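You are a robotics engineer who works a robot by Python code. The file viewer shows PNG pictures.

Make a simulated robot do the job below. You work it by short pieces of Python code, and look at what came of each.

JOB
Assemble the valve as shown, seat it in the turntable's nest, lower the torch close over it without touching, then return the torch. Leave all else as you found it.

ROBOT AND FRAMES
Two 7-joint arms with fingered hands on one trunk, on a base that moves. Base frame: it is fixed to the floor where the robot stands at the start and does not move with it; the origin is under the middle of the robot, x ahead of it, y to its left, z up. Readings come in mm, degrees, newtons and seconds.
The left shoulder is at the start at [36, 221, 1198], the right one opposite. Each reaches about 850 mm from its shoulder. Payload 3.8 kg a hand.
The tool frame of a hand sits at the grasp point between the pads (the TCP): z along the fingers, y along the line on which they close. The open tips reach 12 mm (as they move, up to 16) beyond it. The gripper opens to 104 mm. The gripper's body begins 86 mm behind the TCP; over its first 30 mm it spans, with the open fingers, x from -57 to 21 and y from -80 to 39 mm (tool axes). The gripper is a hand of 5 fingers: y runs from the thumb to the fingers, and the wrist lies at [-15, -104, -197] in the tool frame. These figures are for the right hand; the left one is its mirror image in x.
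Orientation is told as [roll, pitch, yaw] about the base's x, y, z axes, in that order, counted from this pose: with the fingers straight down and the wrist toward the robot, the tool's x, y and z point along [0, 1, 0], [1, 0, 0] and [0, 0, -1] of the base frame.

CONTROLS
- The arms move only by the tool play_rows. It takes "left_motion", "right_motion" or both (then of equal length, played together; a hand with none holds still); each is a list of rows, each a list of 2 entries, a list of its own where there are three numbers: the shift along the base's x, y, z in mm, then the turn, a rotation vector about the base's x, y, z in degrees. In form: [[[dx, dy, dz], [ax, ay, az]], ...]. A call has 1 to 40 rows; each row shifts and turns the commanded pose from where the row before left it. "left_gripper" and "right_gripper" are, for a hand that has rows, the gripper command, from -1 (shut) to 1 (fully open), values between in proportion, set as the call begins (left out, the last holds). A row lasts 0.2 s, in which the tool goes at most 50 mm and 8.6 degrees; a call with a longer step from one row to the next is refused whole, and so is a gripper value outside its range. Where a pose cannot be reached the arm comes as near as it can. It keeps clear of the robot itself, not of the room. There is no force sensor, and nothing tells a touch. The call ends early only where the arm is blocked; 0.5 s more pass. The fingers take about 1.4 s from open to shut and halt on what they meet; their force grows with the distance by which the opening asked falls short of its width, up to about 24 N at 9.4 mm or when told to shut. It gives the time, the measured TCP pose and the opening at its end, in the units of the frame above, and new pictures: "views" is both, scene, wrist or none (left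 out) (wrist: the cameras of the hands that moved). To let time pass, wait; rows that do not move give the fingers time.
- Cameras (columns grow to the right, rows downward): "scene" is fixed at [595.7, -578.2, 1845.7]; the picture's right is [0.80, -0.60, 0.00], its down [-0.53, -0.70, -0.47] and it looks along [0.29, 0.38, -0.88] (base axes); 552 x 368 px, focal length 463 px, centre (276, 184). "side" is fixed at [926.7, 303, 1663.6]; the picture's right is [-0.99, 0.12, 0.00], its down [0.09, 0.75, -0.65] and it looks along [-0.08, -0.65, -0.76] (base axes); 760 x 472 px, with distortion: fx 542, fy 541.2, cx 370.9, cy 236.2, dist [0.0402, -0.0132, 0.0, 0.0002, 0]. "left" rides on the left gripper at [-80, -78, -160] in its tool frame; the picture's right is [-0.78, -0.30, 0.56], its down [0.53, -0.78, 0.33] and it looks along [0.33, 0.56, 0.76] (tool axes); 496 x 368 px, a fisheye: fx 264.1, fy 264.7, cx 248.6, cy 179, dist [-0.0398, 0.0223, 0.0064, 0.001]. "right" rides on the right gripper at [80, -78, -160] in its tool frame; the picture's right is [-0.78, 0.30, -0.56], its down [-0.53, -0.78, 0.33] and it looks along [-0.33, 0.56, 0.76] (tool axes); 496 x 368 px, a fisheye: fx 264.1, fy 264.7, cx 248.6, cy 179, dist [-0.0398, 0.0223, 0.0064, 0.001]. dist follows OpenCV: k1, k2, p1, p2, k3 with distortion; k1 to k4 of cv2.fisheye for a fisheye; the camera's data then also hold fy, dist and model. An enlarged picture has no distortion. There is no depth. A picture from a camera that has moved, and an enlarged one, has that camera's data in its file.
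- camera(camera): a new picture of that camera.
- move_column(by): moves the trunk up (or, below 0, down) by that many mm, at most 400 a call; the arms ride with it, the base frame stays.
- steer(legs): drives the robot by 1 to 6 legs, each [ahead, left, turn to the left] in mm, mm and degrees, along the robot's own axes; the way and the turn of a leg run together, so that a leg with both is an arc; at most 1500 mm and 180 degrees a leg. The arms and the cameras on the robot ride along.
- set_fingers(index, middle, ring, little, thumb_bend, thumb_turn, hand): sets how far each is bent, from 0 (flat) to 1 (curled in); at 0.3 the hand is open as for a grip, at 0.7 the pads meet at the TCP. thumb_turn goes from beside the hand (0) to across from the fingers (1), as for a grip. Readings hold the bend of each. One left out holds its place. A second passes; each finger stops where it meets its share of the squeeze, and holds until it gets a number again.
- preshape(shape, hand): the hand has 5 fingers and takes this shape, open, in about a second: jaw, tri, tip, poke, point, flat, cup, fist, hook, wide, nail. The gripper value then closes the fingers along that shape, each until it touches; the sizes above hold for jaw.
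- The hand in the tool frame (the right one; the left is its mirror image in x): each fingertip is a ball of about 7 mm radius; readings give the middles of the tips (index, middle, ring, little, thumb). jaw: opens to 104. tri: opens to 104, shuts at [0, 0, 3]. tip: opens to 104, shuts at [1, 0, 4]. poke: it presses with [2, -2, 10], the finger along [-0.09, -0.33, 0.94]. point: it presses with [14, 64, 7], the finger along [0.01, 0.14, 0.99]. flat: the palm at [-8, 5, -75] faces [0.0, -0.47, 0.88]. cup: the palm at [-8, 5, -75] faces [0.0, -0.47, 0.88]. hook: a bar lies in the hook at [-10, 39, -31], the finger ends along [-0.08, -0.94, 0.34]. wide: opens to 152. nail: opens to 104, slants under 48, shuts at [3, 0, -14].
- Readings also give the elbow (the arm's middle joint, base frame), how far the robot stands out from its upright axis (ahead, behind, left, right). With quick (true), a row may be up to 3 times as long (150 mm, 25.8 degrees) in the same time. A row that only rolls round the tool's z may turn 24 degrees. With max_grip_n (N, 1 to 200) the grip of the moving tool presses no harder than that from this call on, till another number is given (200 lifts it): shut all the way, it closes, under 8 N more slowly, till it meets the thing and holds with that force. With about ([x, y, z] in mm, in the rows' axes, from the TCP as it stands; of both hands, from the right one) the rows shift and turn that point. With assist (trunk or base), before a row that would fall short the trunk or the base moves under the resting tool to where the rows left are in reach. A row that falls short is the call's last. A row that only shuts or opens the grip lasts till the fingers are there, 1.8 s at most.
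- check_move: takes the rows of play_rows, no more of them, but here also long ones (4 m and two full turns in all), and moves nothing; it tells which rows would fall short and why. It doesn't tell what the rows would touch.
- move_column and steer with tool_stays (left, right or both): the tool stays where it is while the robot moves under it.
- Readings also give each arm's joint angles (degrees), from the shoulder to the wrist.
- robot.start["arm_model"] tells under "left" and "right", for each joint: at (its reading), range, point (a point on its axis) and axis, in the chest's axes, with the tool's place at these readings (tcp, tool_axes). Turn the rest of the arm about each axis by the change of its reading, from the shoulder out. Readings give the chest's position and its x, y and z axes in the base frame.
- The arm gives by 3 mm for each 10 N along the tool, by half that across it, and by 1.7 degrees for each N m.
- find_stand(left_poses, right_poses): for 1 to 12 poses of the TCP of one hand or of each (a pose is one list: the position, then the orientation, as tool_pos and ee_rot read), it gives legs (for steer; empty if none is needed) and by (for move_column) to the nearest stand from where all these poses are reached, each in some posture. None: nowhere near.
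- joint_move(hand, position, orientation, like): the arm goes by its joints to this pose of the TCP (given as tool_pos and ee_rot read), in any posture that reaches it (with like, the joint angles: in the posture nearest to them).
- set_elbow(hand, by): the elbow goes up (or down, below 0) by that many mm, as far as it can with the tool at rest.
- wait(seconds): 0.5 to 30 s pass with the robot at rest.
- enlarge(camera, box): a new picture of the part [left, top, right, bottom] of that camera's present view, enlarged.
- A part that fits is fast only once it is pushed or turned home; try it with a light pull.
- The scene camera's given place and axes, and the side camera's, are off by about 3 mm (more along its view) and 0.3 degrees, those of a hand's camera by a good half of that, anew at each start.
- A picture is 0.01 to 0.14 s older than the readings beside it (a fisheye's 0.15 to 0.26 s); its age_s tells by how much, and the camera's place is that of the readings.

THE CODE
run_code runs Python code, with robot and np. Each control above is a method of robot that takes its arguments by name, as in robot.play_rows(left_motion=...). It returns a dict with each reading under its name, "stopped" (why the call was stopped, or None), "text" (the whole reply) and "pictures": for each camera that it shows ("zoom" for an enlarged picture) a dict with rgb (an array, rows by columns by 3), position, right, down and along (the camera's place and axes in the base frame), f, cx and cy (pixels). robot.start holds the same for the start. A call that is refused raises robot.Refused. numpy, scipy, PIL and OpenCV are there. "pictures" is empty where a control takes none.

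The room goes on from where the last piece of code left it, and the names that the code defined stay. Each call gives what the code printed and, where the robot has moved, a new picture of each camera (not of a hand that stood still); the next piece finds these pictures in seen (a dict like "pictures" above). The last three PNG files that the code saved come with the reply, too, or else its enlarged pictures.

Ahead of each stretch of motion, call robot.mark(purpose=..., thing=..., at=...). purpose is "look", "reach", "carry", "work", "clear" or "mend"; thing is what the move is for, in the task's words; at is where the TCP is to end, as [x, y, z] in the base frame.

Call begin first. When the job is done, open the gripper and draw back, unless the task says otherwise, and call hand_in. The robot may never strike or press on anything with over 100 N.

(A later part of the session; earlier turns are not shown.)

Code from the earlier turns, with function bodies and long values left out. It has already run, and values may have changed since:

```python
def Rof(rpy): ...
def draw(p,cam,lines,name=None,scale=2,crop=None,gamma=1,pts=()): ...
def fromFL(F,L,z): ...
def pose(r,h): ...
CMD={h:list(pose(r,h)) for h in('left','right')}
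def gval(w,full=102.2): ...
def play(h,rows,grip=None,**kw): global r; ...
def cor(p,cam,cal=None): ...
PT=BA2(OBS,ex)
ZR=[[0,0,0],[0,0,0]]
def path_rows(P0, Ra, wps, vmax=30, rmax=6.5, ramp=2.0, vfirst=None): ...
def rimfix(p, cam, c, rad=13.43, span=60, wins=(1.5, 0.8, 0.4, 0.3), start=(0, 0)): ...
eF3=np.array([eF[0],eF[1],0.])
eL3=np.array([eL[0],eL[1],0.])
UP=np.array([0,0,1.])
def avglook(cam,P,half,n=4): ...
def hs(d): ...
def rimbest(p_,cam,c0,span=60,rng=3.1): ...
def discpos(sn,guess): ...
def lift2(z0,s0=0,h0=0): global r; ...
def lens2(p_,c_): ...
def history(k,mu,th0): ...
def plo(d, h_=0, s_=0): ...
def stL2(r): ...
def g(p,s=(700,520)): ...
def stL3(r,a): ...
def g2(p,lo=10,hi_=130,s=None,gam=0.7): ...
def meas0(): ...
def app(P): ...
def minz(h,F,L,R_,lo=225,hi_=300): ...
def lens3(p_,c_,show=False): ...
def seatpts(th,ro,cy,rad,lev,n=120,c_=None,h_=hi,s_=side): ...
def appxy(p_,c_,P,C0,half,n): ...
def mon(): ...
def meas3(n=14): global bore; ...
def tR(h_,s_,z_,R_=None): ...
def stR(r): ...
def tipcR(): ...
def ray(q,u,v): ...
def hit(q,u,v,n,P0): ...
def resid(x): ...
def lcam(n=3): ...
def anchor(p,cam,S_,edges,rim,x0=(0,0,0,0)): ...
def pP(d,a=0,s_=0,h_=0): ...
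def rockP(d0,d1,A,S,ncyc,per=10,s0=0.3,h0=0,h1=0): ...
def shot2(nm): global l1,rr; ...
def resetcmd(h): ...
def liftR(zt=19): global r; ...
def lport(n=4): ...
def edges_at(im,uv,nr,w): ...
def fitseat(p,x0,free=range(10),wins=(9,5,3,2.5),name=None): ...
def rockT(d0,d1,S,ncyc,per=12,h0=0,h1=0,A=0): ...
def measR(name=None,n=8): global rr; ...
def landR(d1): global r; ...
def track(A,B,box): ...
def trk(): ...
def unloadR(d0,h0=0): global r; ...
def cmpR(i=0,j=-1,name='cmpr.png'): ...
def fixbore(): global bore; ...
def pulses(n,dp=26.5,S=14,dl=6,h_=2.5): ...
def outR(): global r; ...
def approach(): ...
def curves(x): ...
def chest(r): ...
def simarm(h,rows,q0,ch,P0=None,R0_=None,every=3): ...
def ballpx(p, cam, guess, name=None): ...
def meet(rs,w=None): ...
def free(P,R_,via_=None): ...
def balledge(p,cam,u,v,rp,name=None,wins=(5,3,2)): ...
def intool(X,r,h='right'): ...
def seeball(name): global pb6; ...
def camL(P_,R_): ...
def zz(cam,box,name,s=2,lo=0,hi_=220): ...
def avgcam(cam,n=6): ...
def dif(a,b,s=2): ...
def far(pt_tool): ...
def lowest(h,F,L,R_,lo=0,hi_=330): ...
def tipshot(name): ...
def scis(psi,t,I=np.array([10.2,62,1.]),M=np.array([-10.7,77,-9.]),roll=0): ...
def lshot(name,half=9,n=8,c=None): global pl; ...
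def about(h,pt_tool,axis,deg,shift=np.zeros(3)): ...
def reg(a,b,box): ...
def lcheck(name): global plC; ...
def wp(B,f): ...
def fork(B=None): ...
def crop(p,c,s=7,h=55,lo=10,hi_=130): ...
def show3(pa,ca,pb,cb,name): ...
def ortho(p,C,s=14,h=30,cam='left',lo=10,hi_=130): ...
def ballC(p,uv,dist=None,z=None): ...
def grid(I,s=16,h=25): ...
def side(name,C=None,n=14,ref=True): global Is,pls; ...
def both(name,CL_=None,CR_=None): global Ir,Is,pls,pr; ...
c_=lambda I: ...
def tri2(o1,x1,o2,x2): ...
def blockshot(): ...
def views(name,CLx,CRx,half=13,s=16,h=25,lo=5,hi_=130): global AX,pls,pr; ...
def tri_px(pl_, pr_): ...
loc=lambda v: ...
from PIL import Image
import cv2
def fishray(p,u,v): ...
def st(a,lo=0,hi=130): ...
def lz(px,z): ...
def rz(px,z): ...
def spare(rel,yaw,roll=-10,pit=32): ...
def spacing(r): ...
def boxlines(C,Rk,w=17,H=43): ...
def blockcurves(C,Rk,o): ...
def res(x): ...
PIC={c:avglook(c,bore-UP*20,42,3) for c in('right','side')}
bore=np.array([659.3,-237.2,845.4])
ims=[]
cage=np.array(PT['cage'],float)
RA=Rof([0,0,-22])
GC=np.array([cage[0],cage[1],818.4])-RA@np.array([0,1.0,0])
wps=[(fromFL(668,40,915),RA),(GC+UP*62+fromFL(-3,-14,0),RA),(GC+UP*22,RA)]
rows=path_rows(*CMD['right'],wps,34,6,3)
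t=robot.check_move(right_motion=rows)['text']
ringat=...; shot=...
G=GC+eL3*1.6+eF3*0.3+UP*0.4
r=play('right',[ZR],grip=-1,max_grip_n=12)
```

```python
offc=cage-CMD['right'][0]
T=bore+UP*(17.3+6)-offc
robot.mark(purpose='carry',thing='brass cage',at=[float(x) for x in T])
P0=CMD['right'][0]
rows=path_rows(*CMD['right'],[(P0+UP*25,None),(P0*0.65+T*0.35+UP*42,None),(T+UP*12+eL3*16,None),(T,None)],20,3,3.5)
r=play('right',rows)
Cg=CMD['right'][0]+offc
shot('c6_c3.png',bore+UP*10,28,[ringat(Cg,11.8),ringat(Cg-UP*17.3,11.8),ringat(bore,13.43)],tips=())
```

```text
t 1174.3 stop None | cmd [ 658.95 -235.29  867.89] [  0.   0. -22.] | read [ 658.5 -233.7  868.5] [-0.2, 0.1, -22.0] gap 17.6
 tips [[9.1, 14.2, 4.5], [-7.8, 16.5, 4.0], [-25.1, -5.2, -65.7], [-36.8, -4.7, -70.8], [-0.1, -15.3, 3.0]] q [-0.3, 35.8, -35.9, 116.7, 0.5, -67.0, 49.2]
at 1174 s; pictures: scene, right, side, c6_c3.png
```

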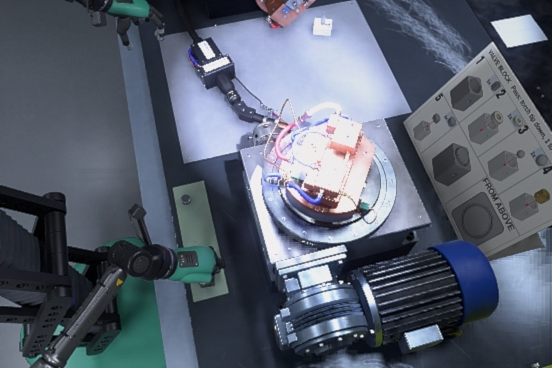

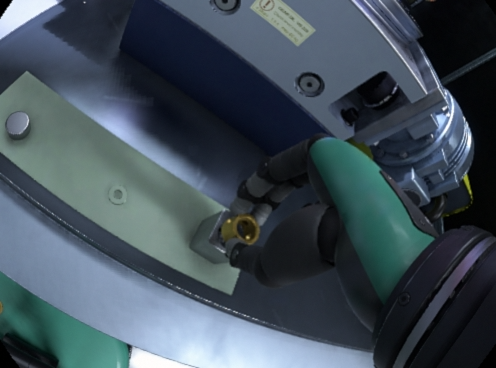

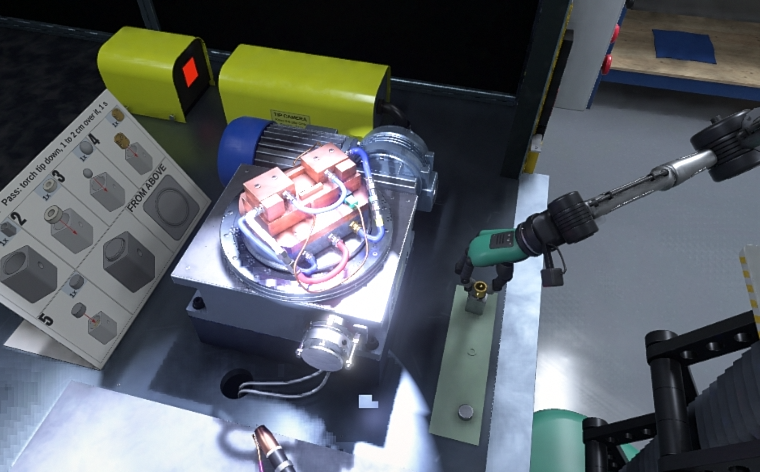

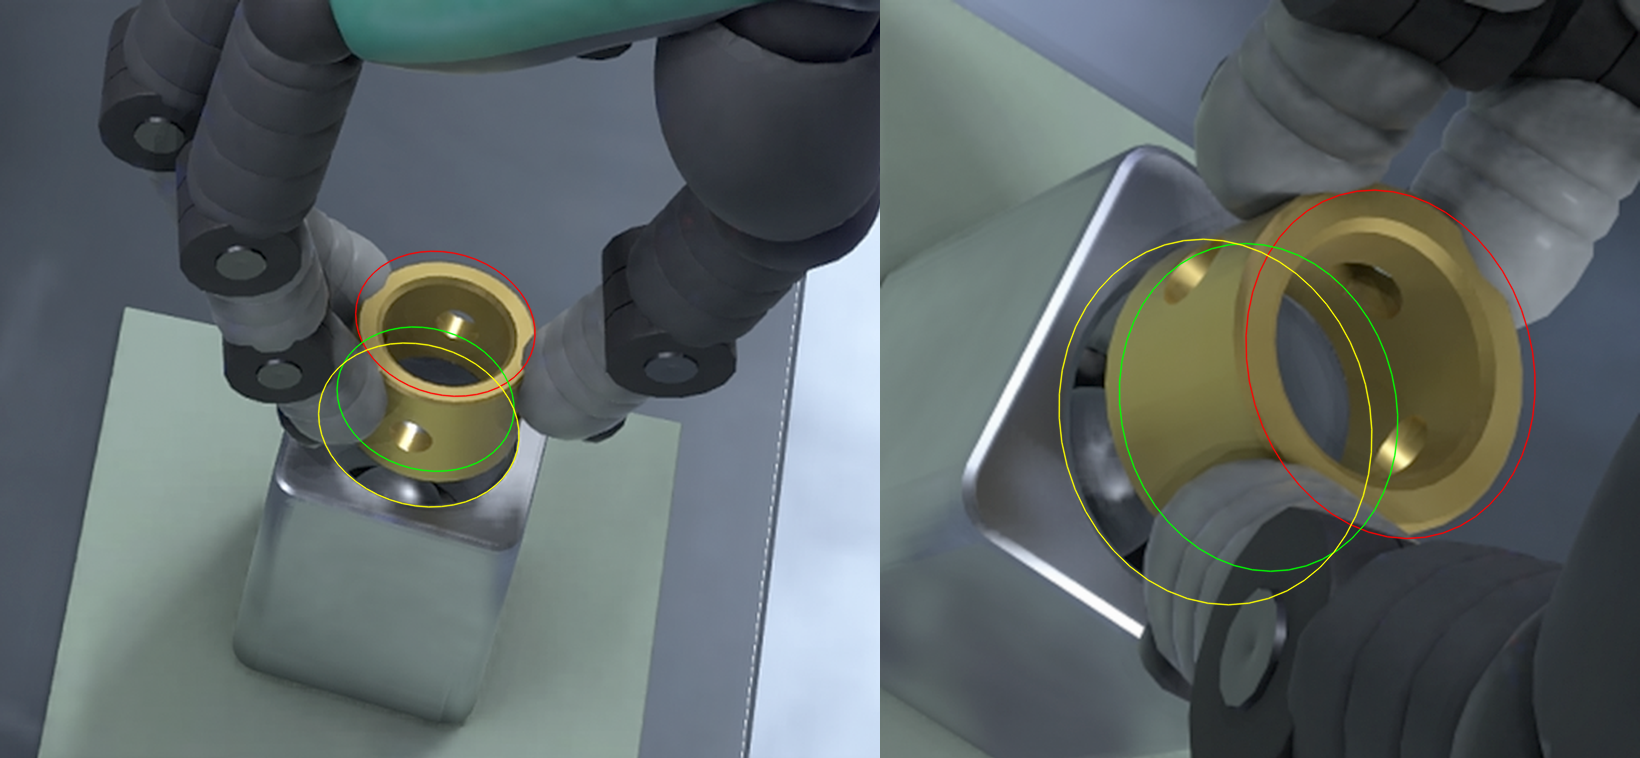

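```python
pS=avglook('side',bore+UP*10,22,8); pR=avglook('right',bore+UP*10,26,6); pC=avglook('scene',bore+UP*5,30,4)
for nm,p_,c in(('side',pS,'side'),('right',pR,'right')):
    b_,e_=rimfix(p_,c,bore,span=45,wins=(1.5,0.8,0.4,0.3)); f_,e2_=rimfix(p_,c,Cg-UP*16.8,rad=11.8,span=50,wins=(1.0,0.6,0.4,0.3),start=(0.5,1.6))
    v=cor(p_,c)['position']-bore; print(nm,'bore',np.round(b_-bore,2),round(e_,3),'foot',np.round(f_-bore,2),round(e2_,3),'foot-bore',np.round((f_-b_)[:2],2),'per mm lower',np.round(v[:2]/v[2],2))
Image.fromarray(np.hstack([ortho(pS,bore+UP*10,s=14,h=26,cam='side',lo=0,hi_=200)[0],ortho(pR,bore+UP*10,s=14,h=26,cam='right',lo=0,hi_=160)[0],ortho(pC,bore+UP*10,s=14,h=26,cam='scene',lo=0,hi_=160)[0]])).save('c6_c4.png')
```

```text
side bore [ 0.08 -0.26  0.  ] 0.038 foot [0.   1.86 6.5 ] 0.013 foot-bore [-0.07  2.13] per mm lower [0.33 0.66]
right bore [-0.55 -0.82  0.  ] 0.038 foot [0.24 1.38 6.5 ] 0.017 foot-bore [0.79 2.2 ] per mm lower [-0.22  0.59]
at 1174 s; pictures: none, as the robot has not moved
```

```python
r=play('right',path_rows(*CMD['right'],[(CMD['right'][0]+np.array([-0.4,-2.9,-5.0]),None)],2.5,3,1.5))
def align(zf,rad=11.8,start=(0,0)):
    global pS,pR
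    pS=avglook('side',bore+UP*8,22,8); pR=avglook('right',bore+UP*8,26,6); A_=[];b2=[]
    for nm,p_,c in(('side',pS,'side'),('right',pR,'right')):
        b_,e_=rimfix(p_,c,bore,span=45,wins=(1.0,0.6,0.4,0.3)); f_,e2_=rimfix(p_,c,bore+UP*zf,rad=rad,span=50,wins=(0.8,0.5,0.4,0.3),start=start)
        v=cor(p_,c)['position']-bore; k=v[:2]/v[2]; print(nm,'bore',np.round(b_-bore,2),round(e_,3),'foot',np.round(f_-bore,2),round(e2_,3),'foot-bore',np.round((f_-b_)[:2],2),'k',np.round(k,2))
        A_+=[[1,0,-k[0]],[0,1,-k[1]]]; b2+=list((f_-b_)[:2])
    s_=np.linalg.lstsq(np.array(A_),np.array(b2),rcond=None)[0]; print('offset xy, extra height',np.round(s_,2)); return s_
s_=align(3.2)
Image.fromarray(np.hstack([ortho(pS,bore+UP*6,s=18,h=22,cam='side',lo=0,hi_=200)[0],ortho(pR,bore+UP*6,s=18,h=22,cam='right',lo=0,hi_=160)[0]])).save('c6_c5.png')
```

```text
t 1175.5 stop None | cmd [ 658.55 -238.19  862.89] [  0.   0. -22.] | read [ 659.4 -239.1  862.6] [-0.2, 0.1, -22.0] gap 17.7
 tips [[9.1, 14.2, 4.5], [-7.8, 16.5, 4.0], [-25.1, -5.2, -65.7], [-36.8, -4.7, -70.8], [0.5, -15.8, 3.6]] q [-0.5, 36.1, -35.7, 115.8, 0.7, -65.8, 49.2]
side bore [ 0.11 -0.42  0.  ] 0.045 foot [ 0.22 -0.91  3.2 ] 0.014 foot-bore [ 0.12 -0.48] k [0.33 0.66]
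right bore [-0.54  0.36  0.  ] 0.06 foot [-0.68 -0.39  3.2 ] 0.012 foot-bore [-0.14 -0.75] k [-0.23  0.59]
offset xy, extra height [-0.03 -0.93 -0.51]
at 1176 s; pictures: scene, right, side, c6_c5.png
```

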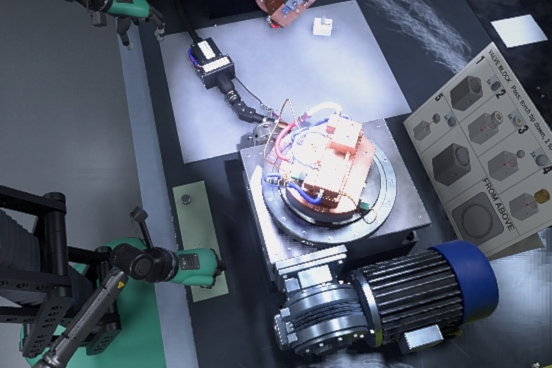

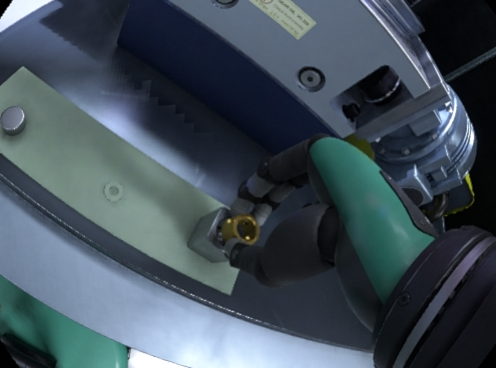

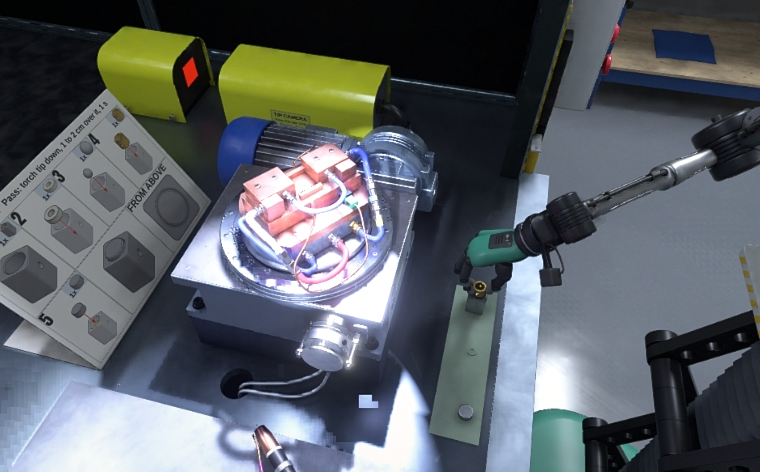

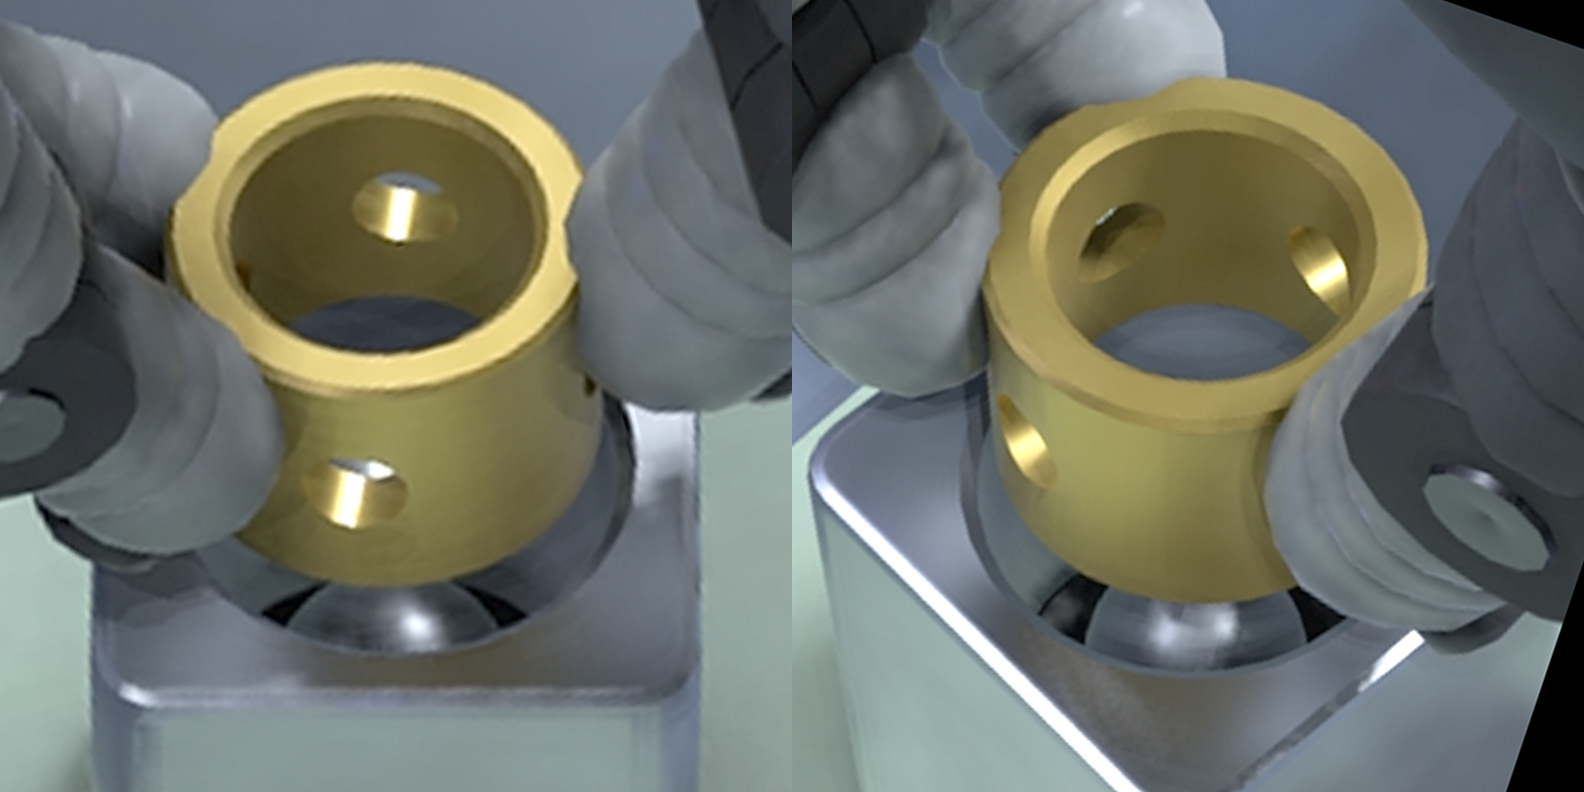

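```python
r=play('right',[[[0,0.5,-0.8],[0,0,0]],[[0,0.15,-1.5],[0,0,0]],[[0,0,-1.7],[0,0,0]],[[0,0,-1.7],[0,0,0]],[[0,0,-1.2],[0,0,0]]])
pS=avglook('side',bore+UP*8,22,6); pR=avglook('right',bore+UP*8,26,4)
print(rimfix(pS,'side',bore,span=45,wins=(1.0,0.6,0.4,0.3)))
Image.fromarray(np.hstack([ortho(pS,bore+UP*6,s=18,h=22,cam='side',lo=0,hi_=200)[0],ortho(pR,bore+UP*6,s=18,h=22,cam='right',lo=0,hi_=160)[0]])).save('c6_c6.png')
```

```text
t 1176.9 stop None | cmd [ 658.55 -237.54  855.99] [  0.   0. -22.] | read [ 659.1 -238.7  855.6] [-0.2, 0.1, -22.0] gap 17.5
 tips [[8.5, 14.1, 2.6], [-8.7, 14.7, 3.5], [-25.1, -5.2, -65.7], [-36.8, -4.7, -70.8], [0.5, -15.8, 3.6]] q [-0.6, 35.7, -35.9, 114.7, 0.2, -65.0, 49.3]
(array([ 659.07, -237.69,  845.4 ]), np.float64(0.009969757289330885))
at 1177 s; pictures: scene, right, side, c6_c6.png
```

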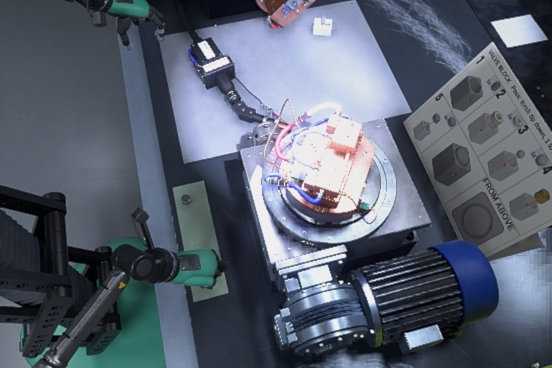

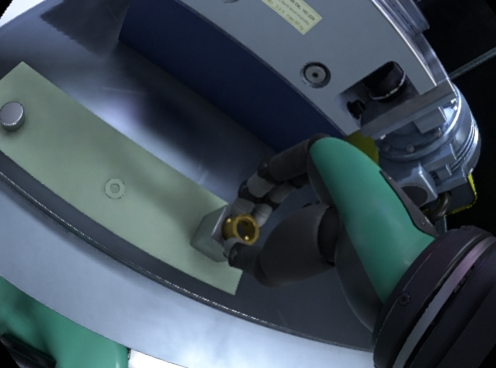

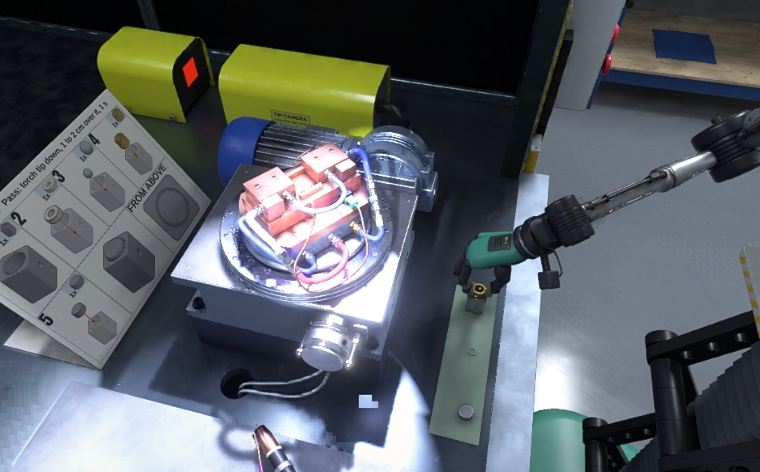

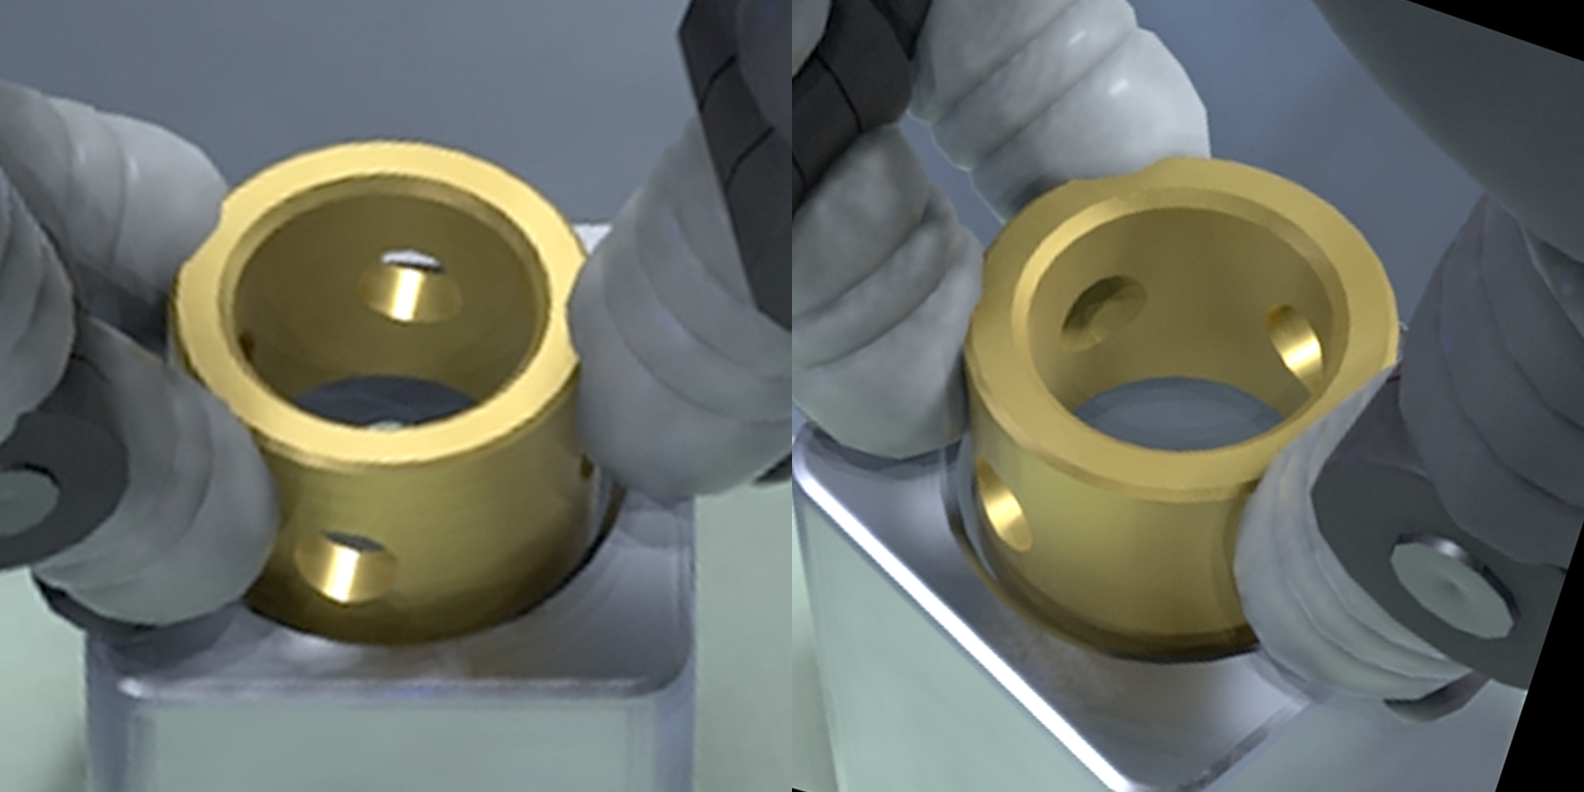

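```python
robot.mark(purpose='clear',thing='brass cage',at=[float(x) for x in CMD['right'][0]+UP*30])
rows=[ZR,ZR,[[0,0,0.8],[0,0,0]],[[0,0,2.2],[0,0,0]]]+[[[0,0,d],[0,0,0]] for d in (5,8,8,6)]
r=play('right',rows,grip=gval(42))
pS=avglook('side',bore,22,6); pR=avglook('right',bore,26,4)
print(rimfix(pS,'side',bore,span=45,wins=(1.0,0.6,0.4,0.3)))
Image.fromarray(np.hstack([ortho(pS,bore-UP*4,s=18,h=22,cam='side',lo=0,hi_=200)[0],ortho(pR,bore-UP*4,s=18,h=22,cam='right',lo=0,hi_=160)[0]])).save('c6_c7.png')
```

```text
t 1180.4 stop None | cmd [ 658.55 -237.54  885.99] [  0.   0. -22.] | read [ 657.9 -237.1  884.7] [-0.2, 0.1, -22.0] gap 43.1
 tips [[8.6, 28.1, 3.6], [-9.8, 28.6, 3.9], [-25.4, -6.9, -55.3], [-35.5, -7.5, -62.5], [-0.4, -28.9, 3.0]] q [-0.1, 36.6, -34.6, 119.4, 2.2, -69.5, 48.3]
(array([ 659.03, -237.66,  845.4 ]), np.float64(0.01402815482131973))
at 1180 s; pictures: scene, right, side, c6_c7.png
```

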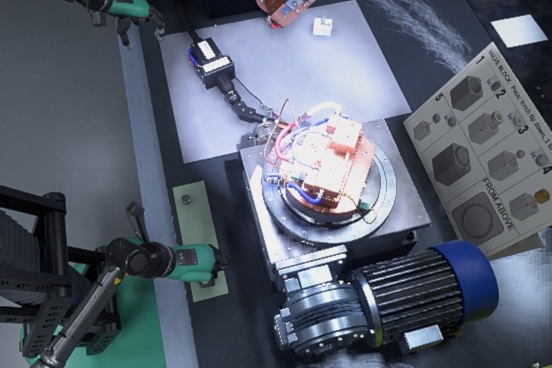

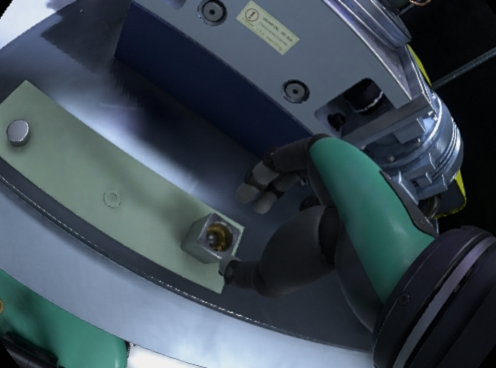

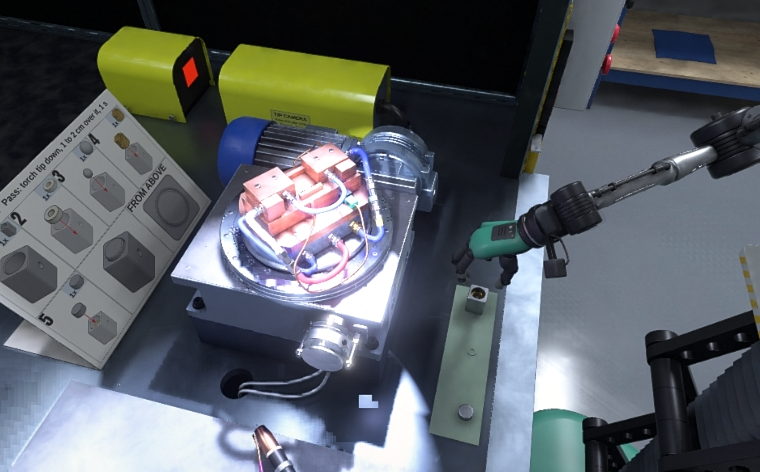

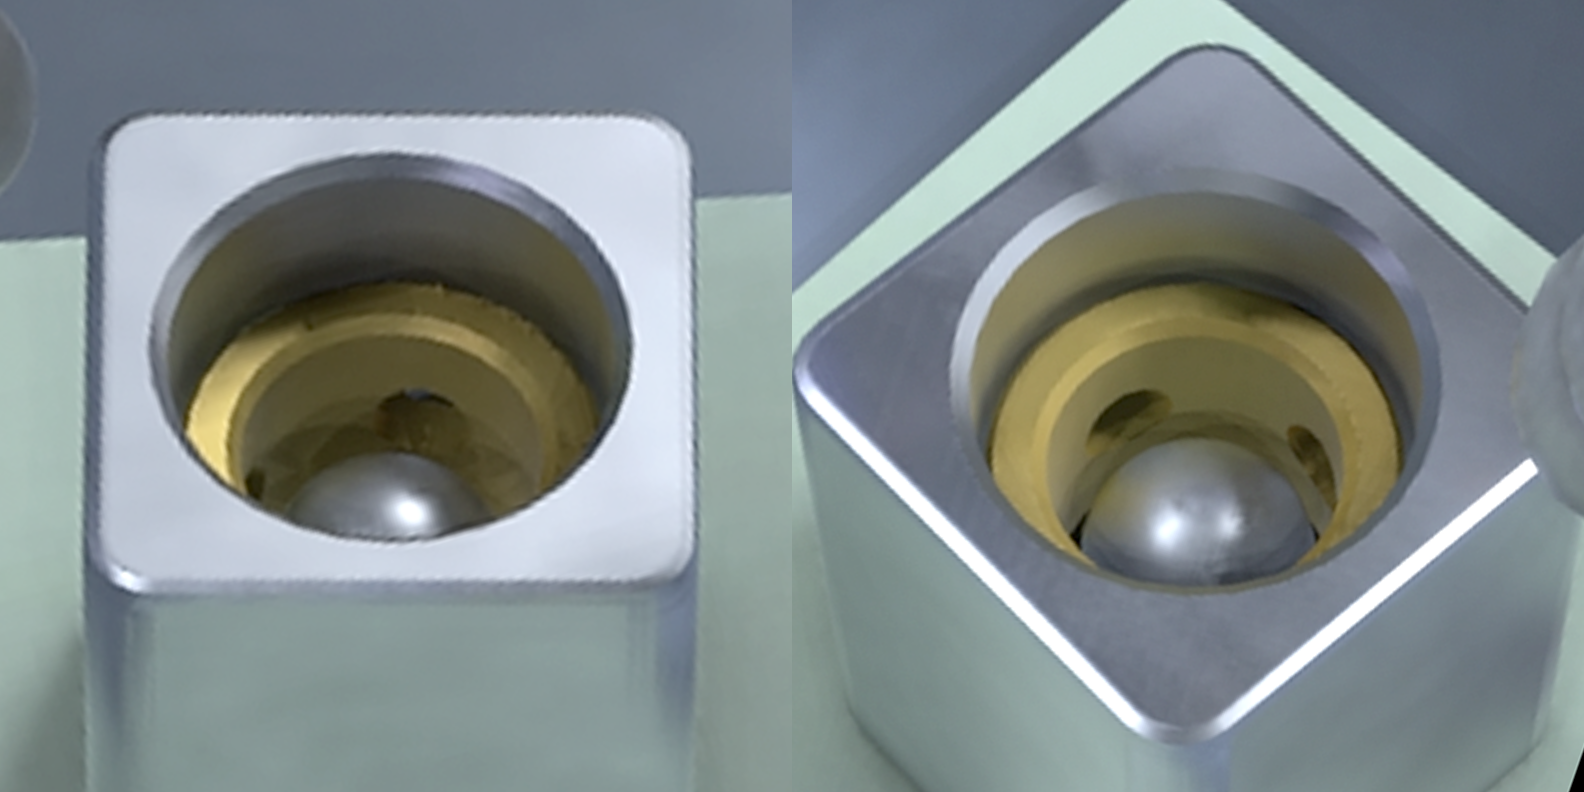

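```python
bore=np.array([659.03,-237.66,845.4])
cap=np.array(PT['cap'],float); G=np.array([cap[0]-0.05,cap[1]+1.4,814.6])
robot.mark(purpose='reach',thing='steel cap',at=[float(x) for x in G])
rows=path_rows(*CMD['right'],[(G*0.6+CMD['right'][0]*0.4+UP*30,None),(G+UP*34-eL3*8,None),(G+UP*12,None)],26,3,3)
r=play('right',rows)
shot('c6_c8.png',cap+UP*4,34,[ringat(cap,11.8),ringat(cap-UP*11.8,11.8)])
```

```text
t 1183.5 stop None | cmd [728.11 -34.05 826.6 ] [  0.   0. -22.] | read [728.2 -34.2 826.2] [-0.3, 0.1, -22.0] gap 43.1
 tips [[8.6, 28.1, 3.6], [-9.8, 28.6, 3.9], [-25.4, -6.9, -55.3], [-35.5, -7.5, -62.5], [-0.4, -28.9, 3.0]] q [10.2, 3.8, -54.9, 90.5, -21.3, -72.9, 59.6]
at 1183 s; pictures: scene, right, side, c6_c8.png
```

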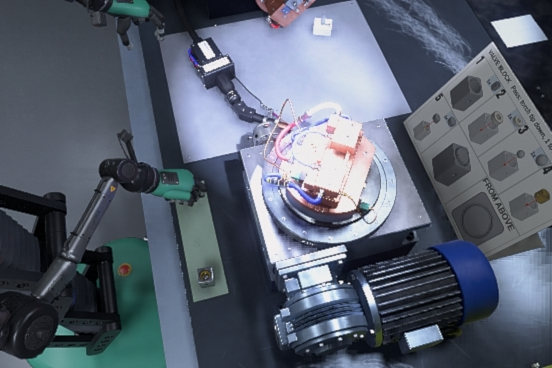

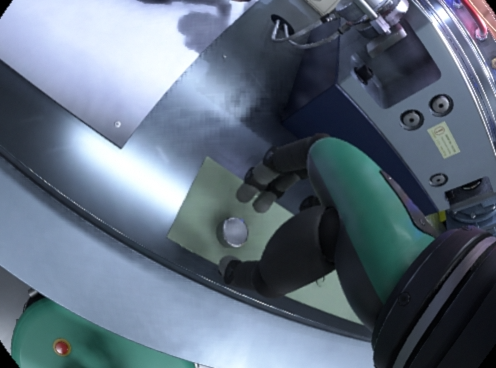

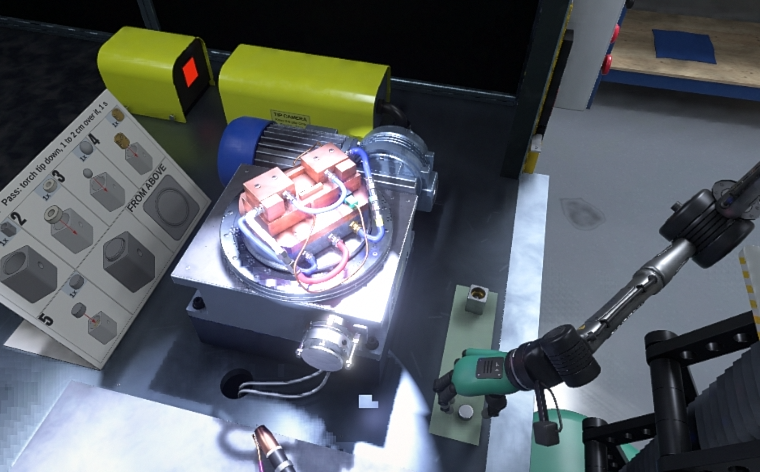

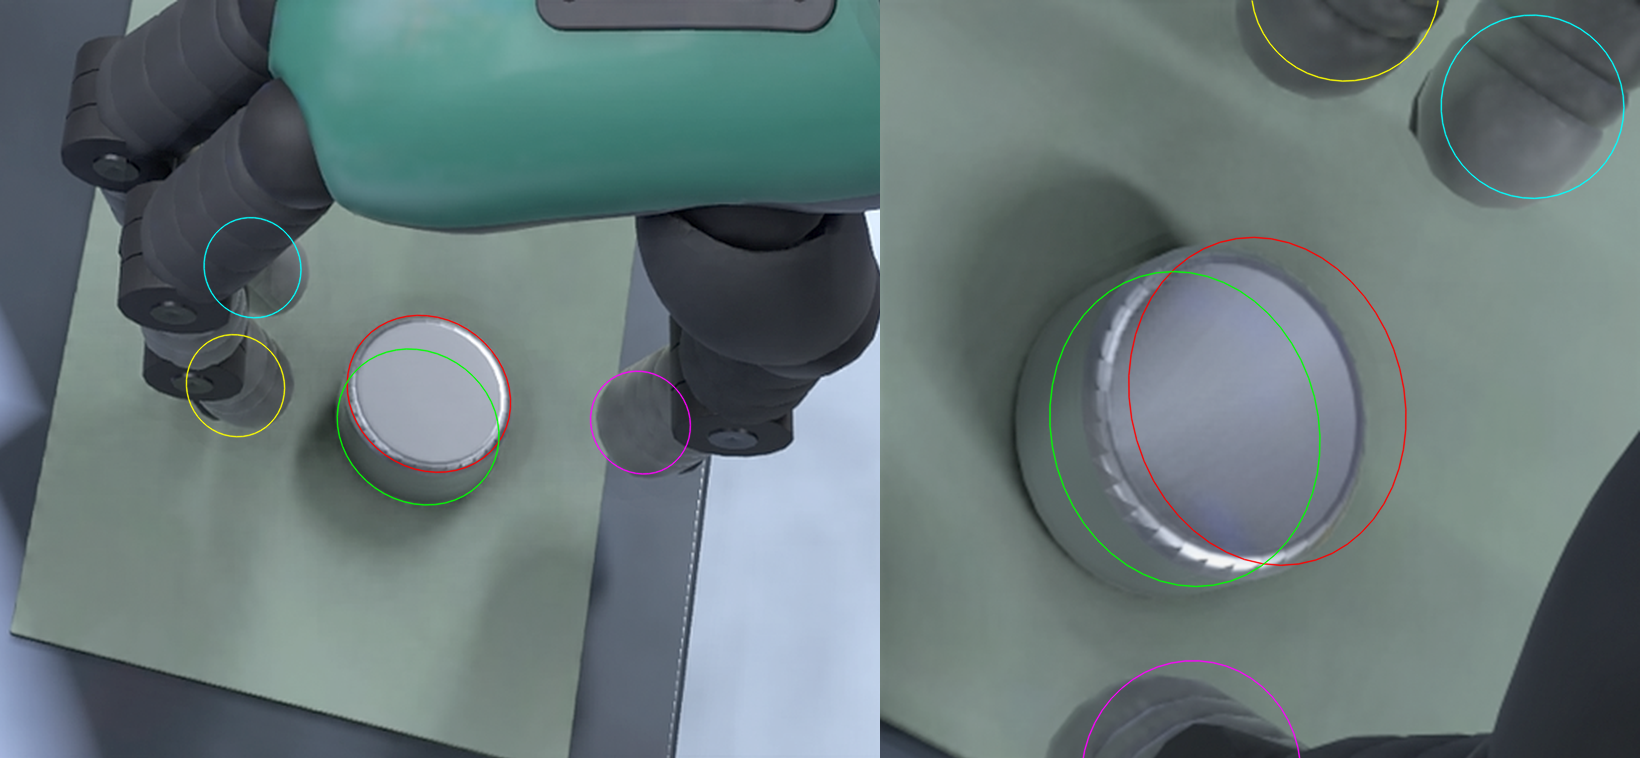

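```python
G2=G+eF3*0.7+eL3*0.3-UP*0.5
r=play('right',path_rows(*CMD['right'],[(G2,None)],5,3,1.5))
r=play('right',[ZR],grip=-1,max_grip_n=12)
shot('c6_c9.png',cap,24,[ringat(cap,11.8),ringat(cap-UP*11.8,11.8)])
```

```text
t 1184.6 stop None | cmd [728.87 -34.03 814.1 ] [  0.   0. -22.] | read [728.1 -34.1 814. ] [-0.3, 0.1, -22.0] gap 43.1
 tips [[8.6, 28.1, 3.6], [-9.8, 28.6, 3.9], [-25.4, -6.9, -55.3], [-35.5, -7.5, -62.5], [-0.4, -28.9, 3.0]] q [10.2, 3.5, -55.0, 88.0, -21.8, -70.8, 60.5]
t 1186.1 stop None | cmd [728.87 -34.03 814.1 ] [  0.   0. -22.] | read [728.4 -34.1 814.2] [-0.2, 0.0, -22.0] gap 17.7
 tips [[8.9, 15.1, 4.5], [-9.2, 17.6, 4.1], [-25.4, -6.9, -55.3], [-35.5, -7.5, -62.5], [0.0, -19.6, 3.4]] q [10.2, 3.5, -55.0, 88.0, -21.8, -70.8, 60.5]
at 1186 s; pictures: scene, right, side, c6_c9.png
```

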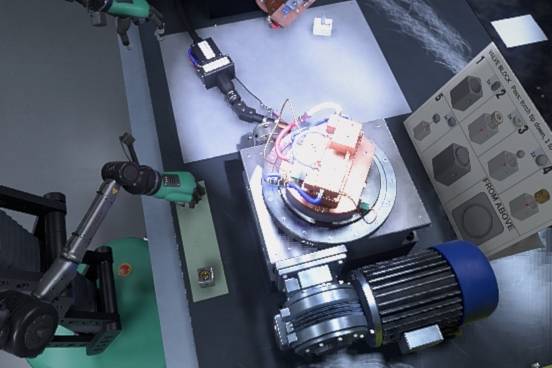

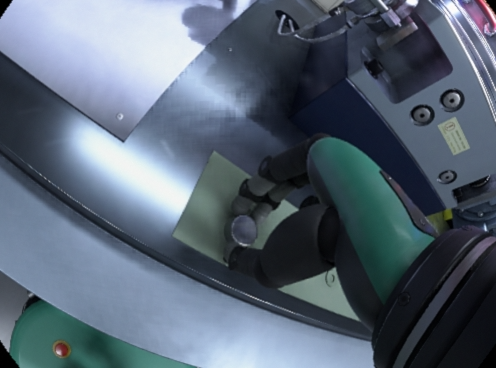

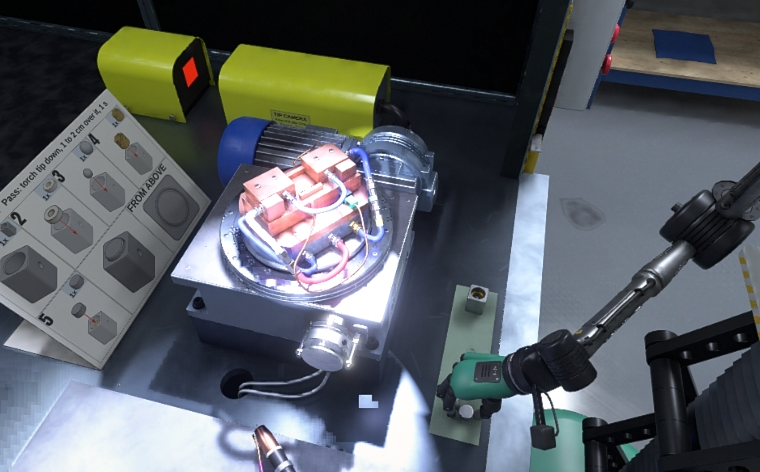

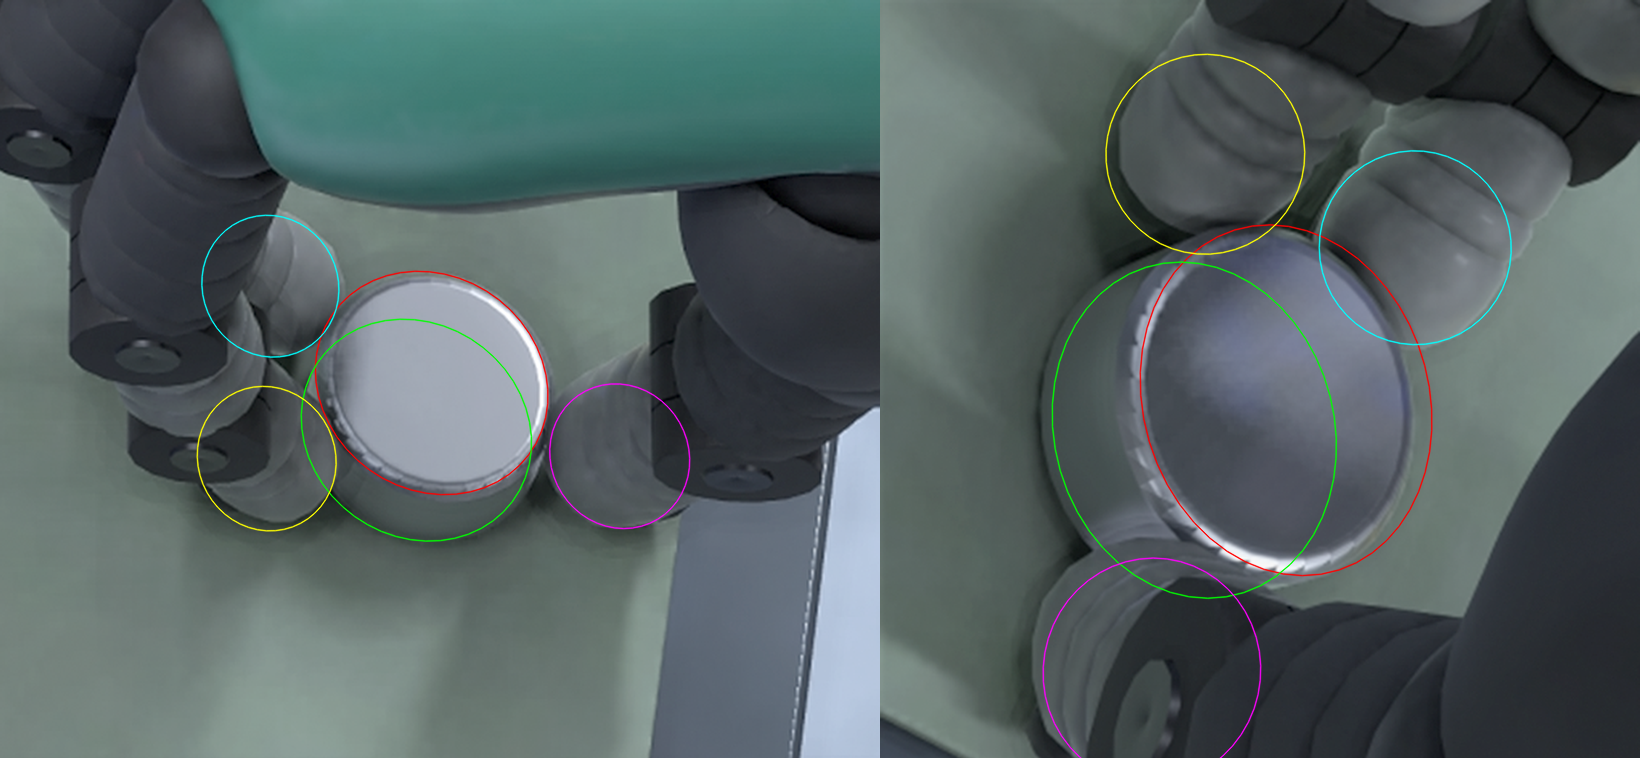

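```python
r=robot.wait(seconds=0.6); print(r['right_finger_gap'],r['right_fingertips'],r['right_bend'])
shot('c6_d1.png',cap,24,[ringat(cap,11.8),ringat(cap-UP*11.8,11.8)])
```

```text
16.5 [[9.5, 14.5, 3.8], [-9.1, 15.9, 4.0], [-25.8, -7.1, -59.2], [-36.2, -7.8, -64.5], [-0.1, -16.3, 3.5]] [0.64, 0.63, 0.97, 0.99, 0.63, 1.0]
at 1187 s; pictures: scene, side, c6_d1.png
```

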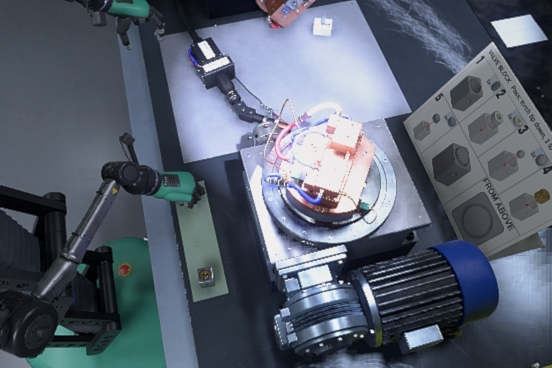

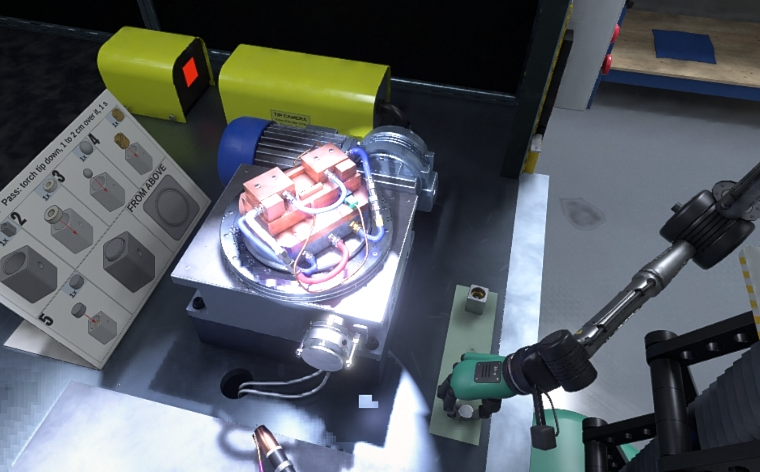

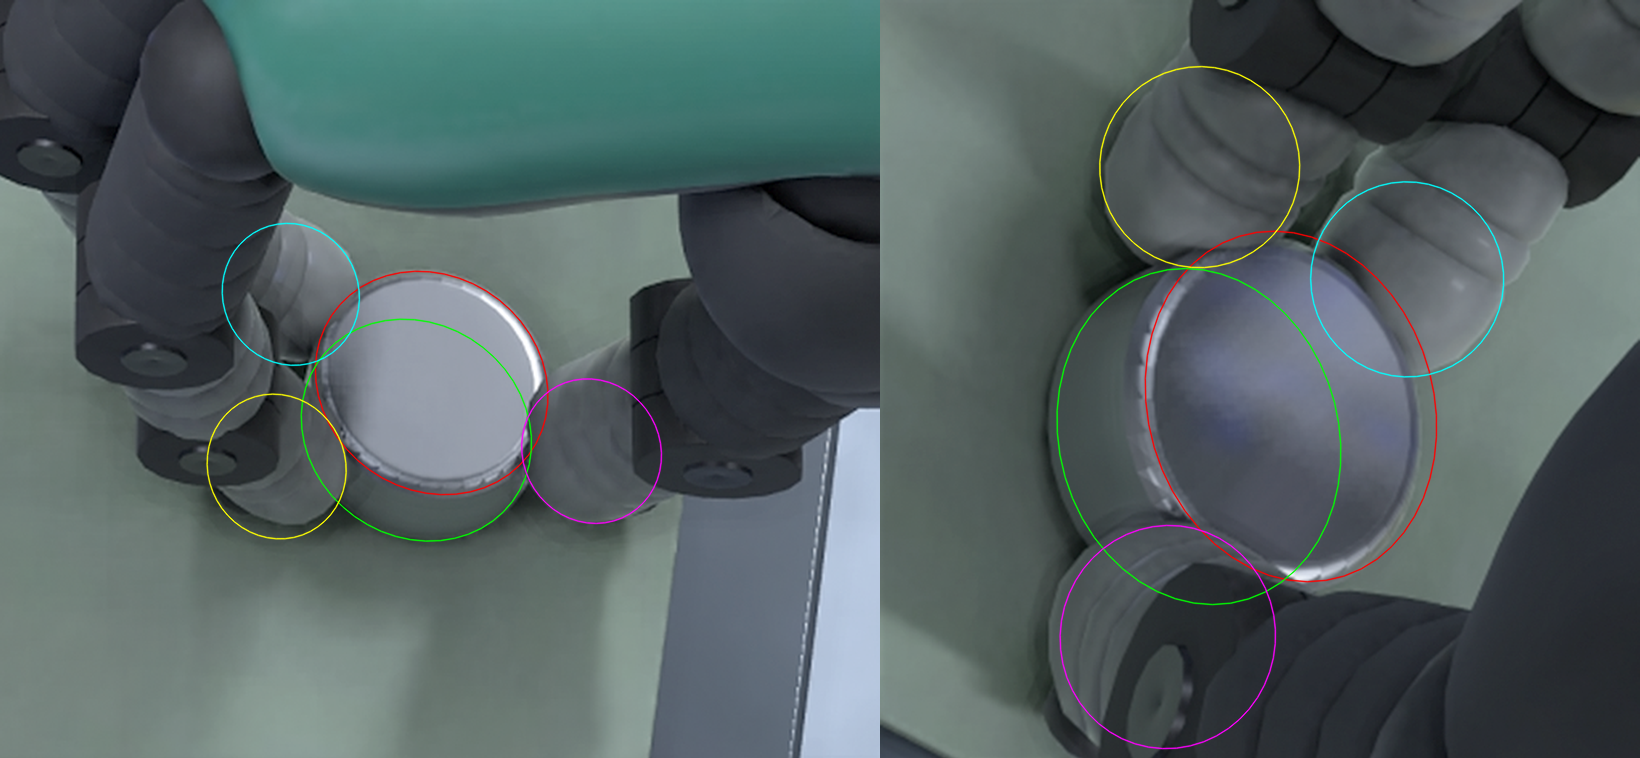

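```python
offc=cap-CMD['right'][0]
T=bore+UP*(11.8+4.5)-offc+np.array([0,-2.0,-1.0])
robot.mark(purpose='carry',thing='steel cap',at=[float(x) for x in T])
r=play('right',[[[0,0,d],[0,0,0]] for d in (1.2,2.4,2.6,1.8)])
Cg=CMD['right'][0]+offc
shot('c6_d2.png',Cg,24,[ringat(Cg,11.8),ringat(Cg-UP*11.8,11.8)],tips=())
```

```text
t 1187.8 stop None | cmd [728.87 -34.03 822.1 ] [  0.   0. -22.] | read [728.3 -35.5 821.7] [-0.2, 0.1, -22.0] gap 15.9
 tips [[9.5, 14.5, 3.8], [-8.3, 16.5, 4.3], [-24.6, -4.7, -64.9], [-36.6, -6.1, -70.6], [-0.2, -16.8, 3.1]] q [10.3, 3.5, -54.7, 89.2, -21.5, -71.9, 59.8]
at 1188 s; pictures: scene, right, side, c6_d2.png
```

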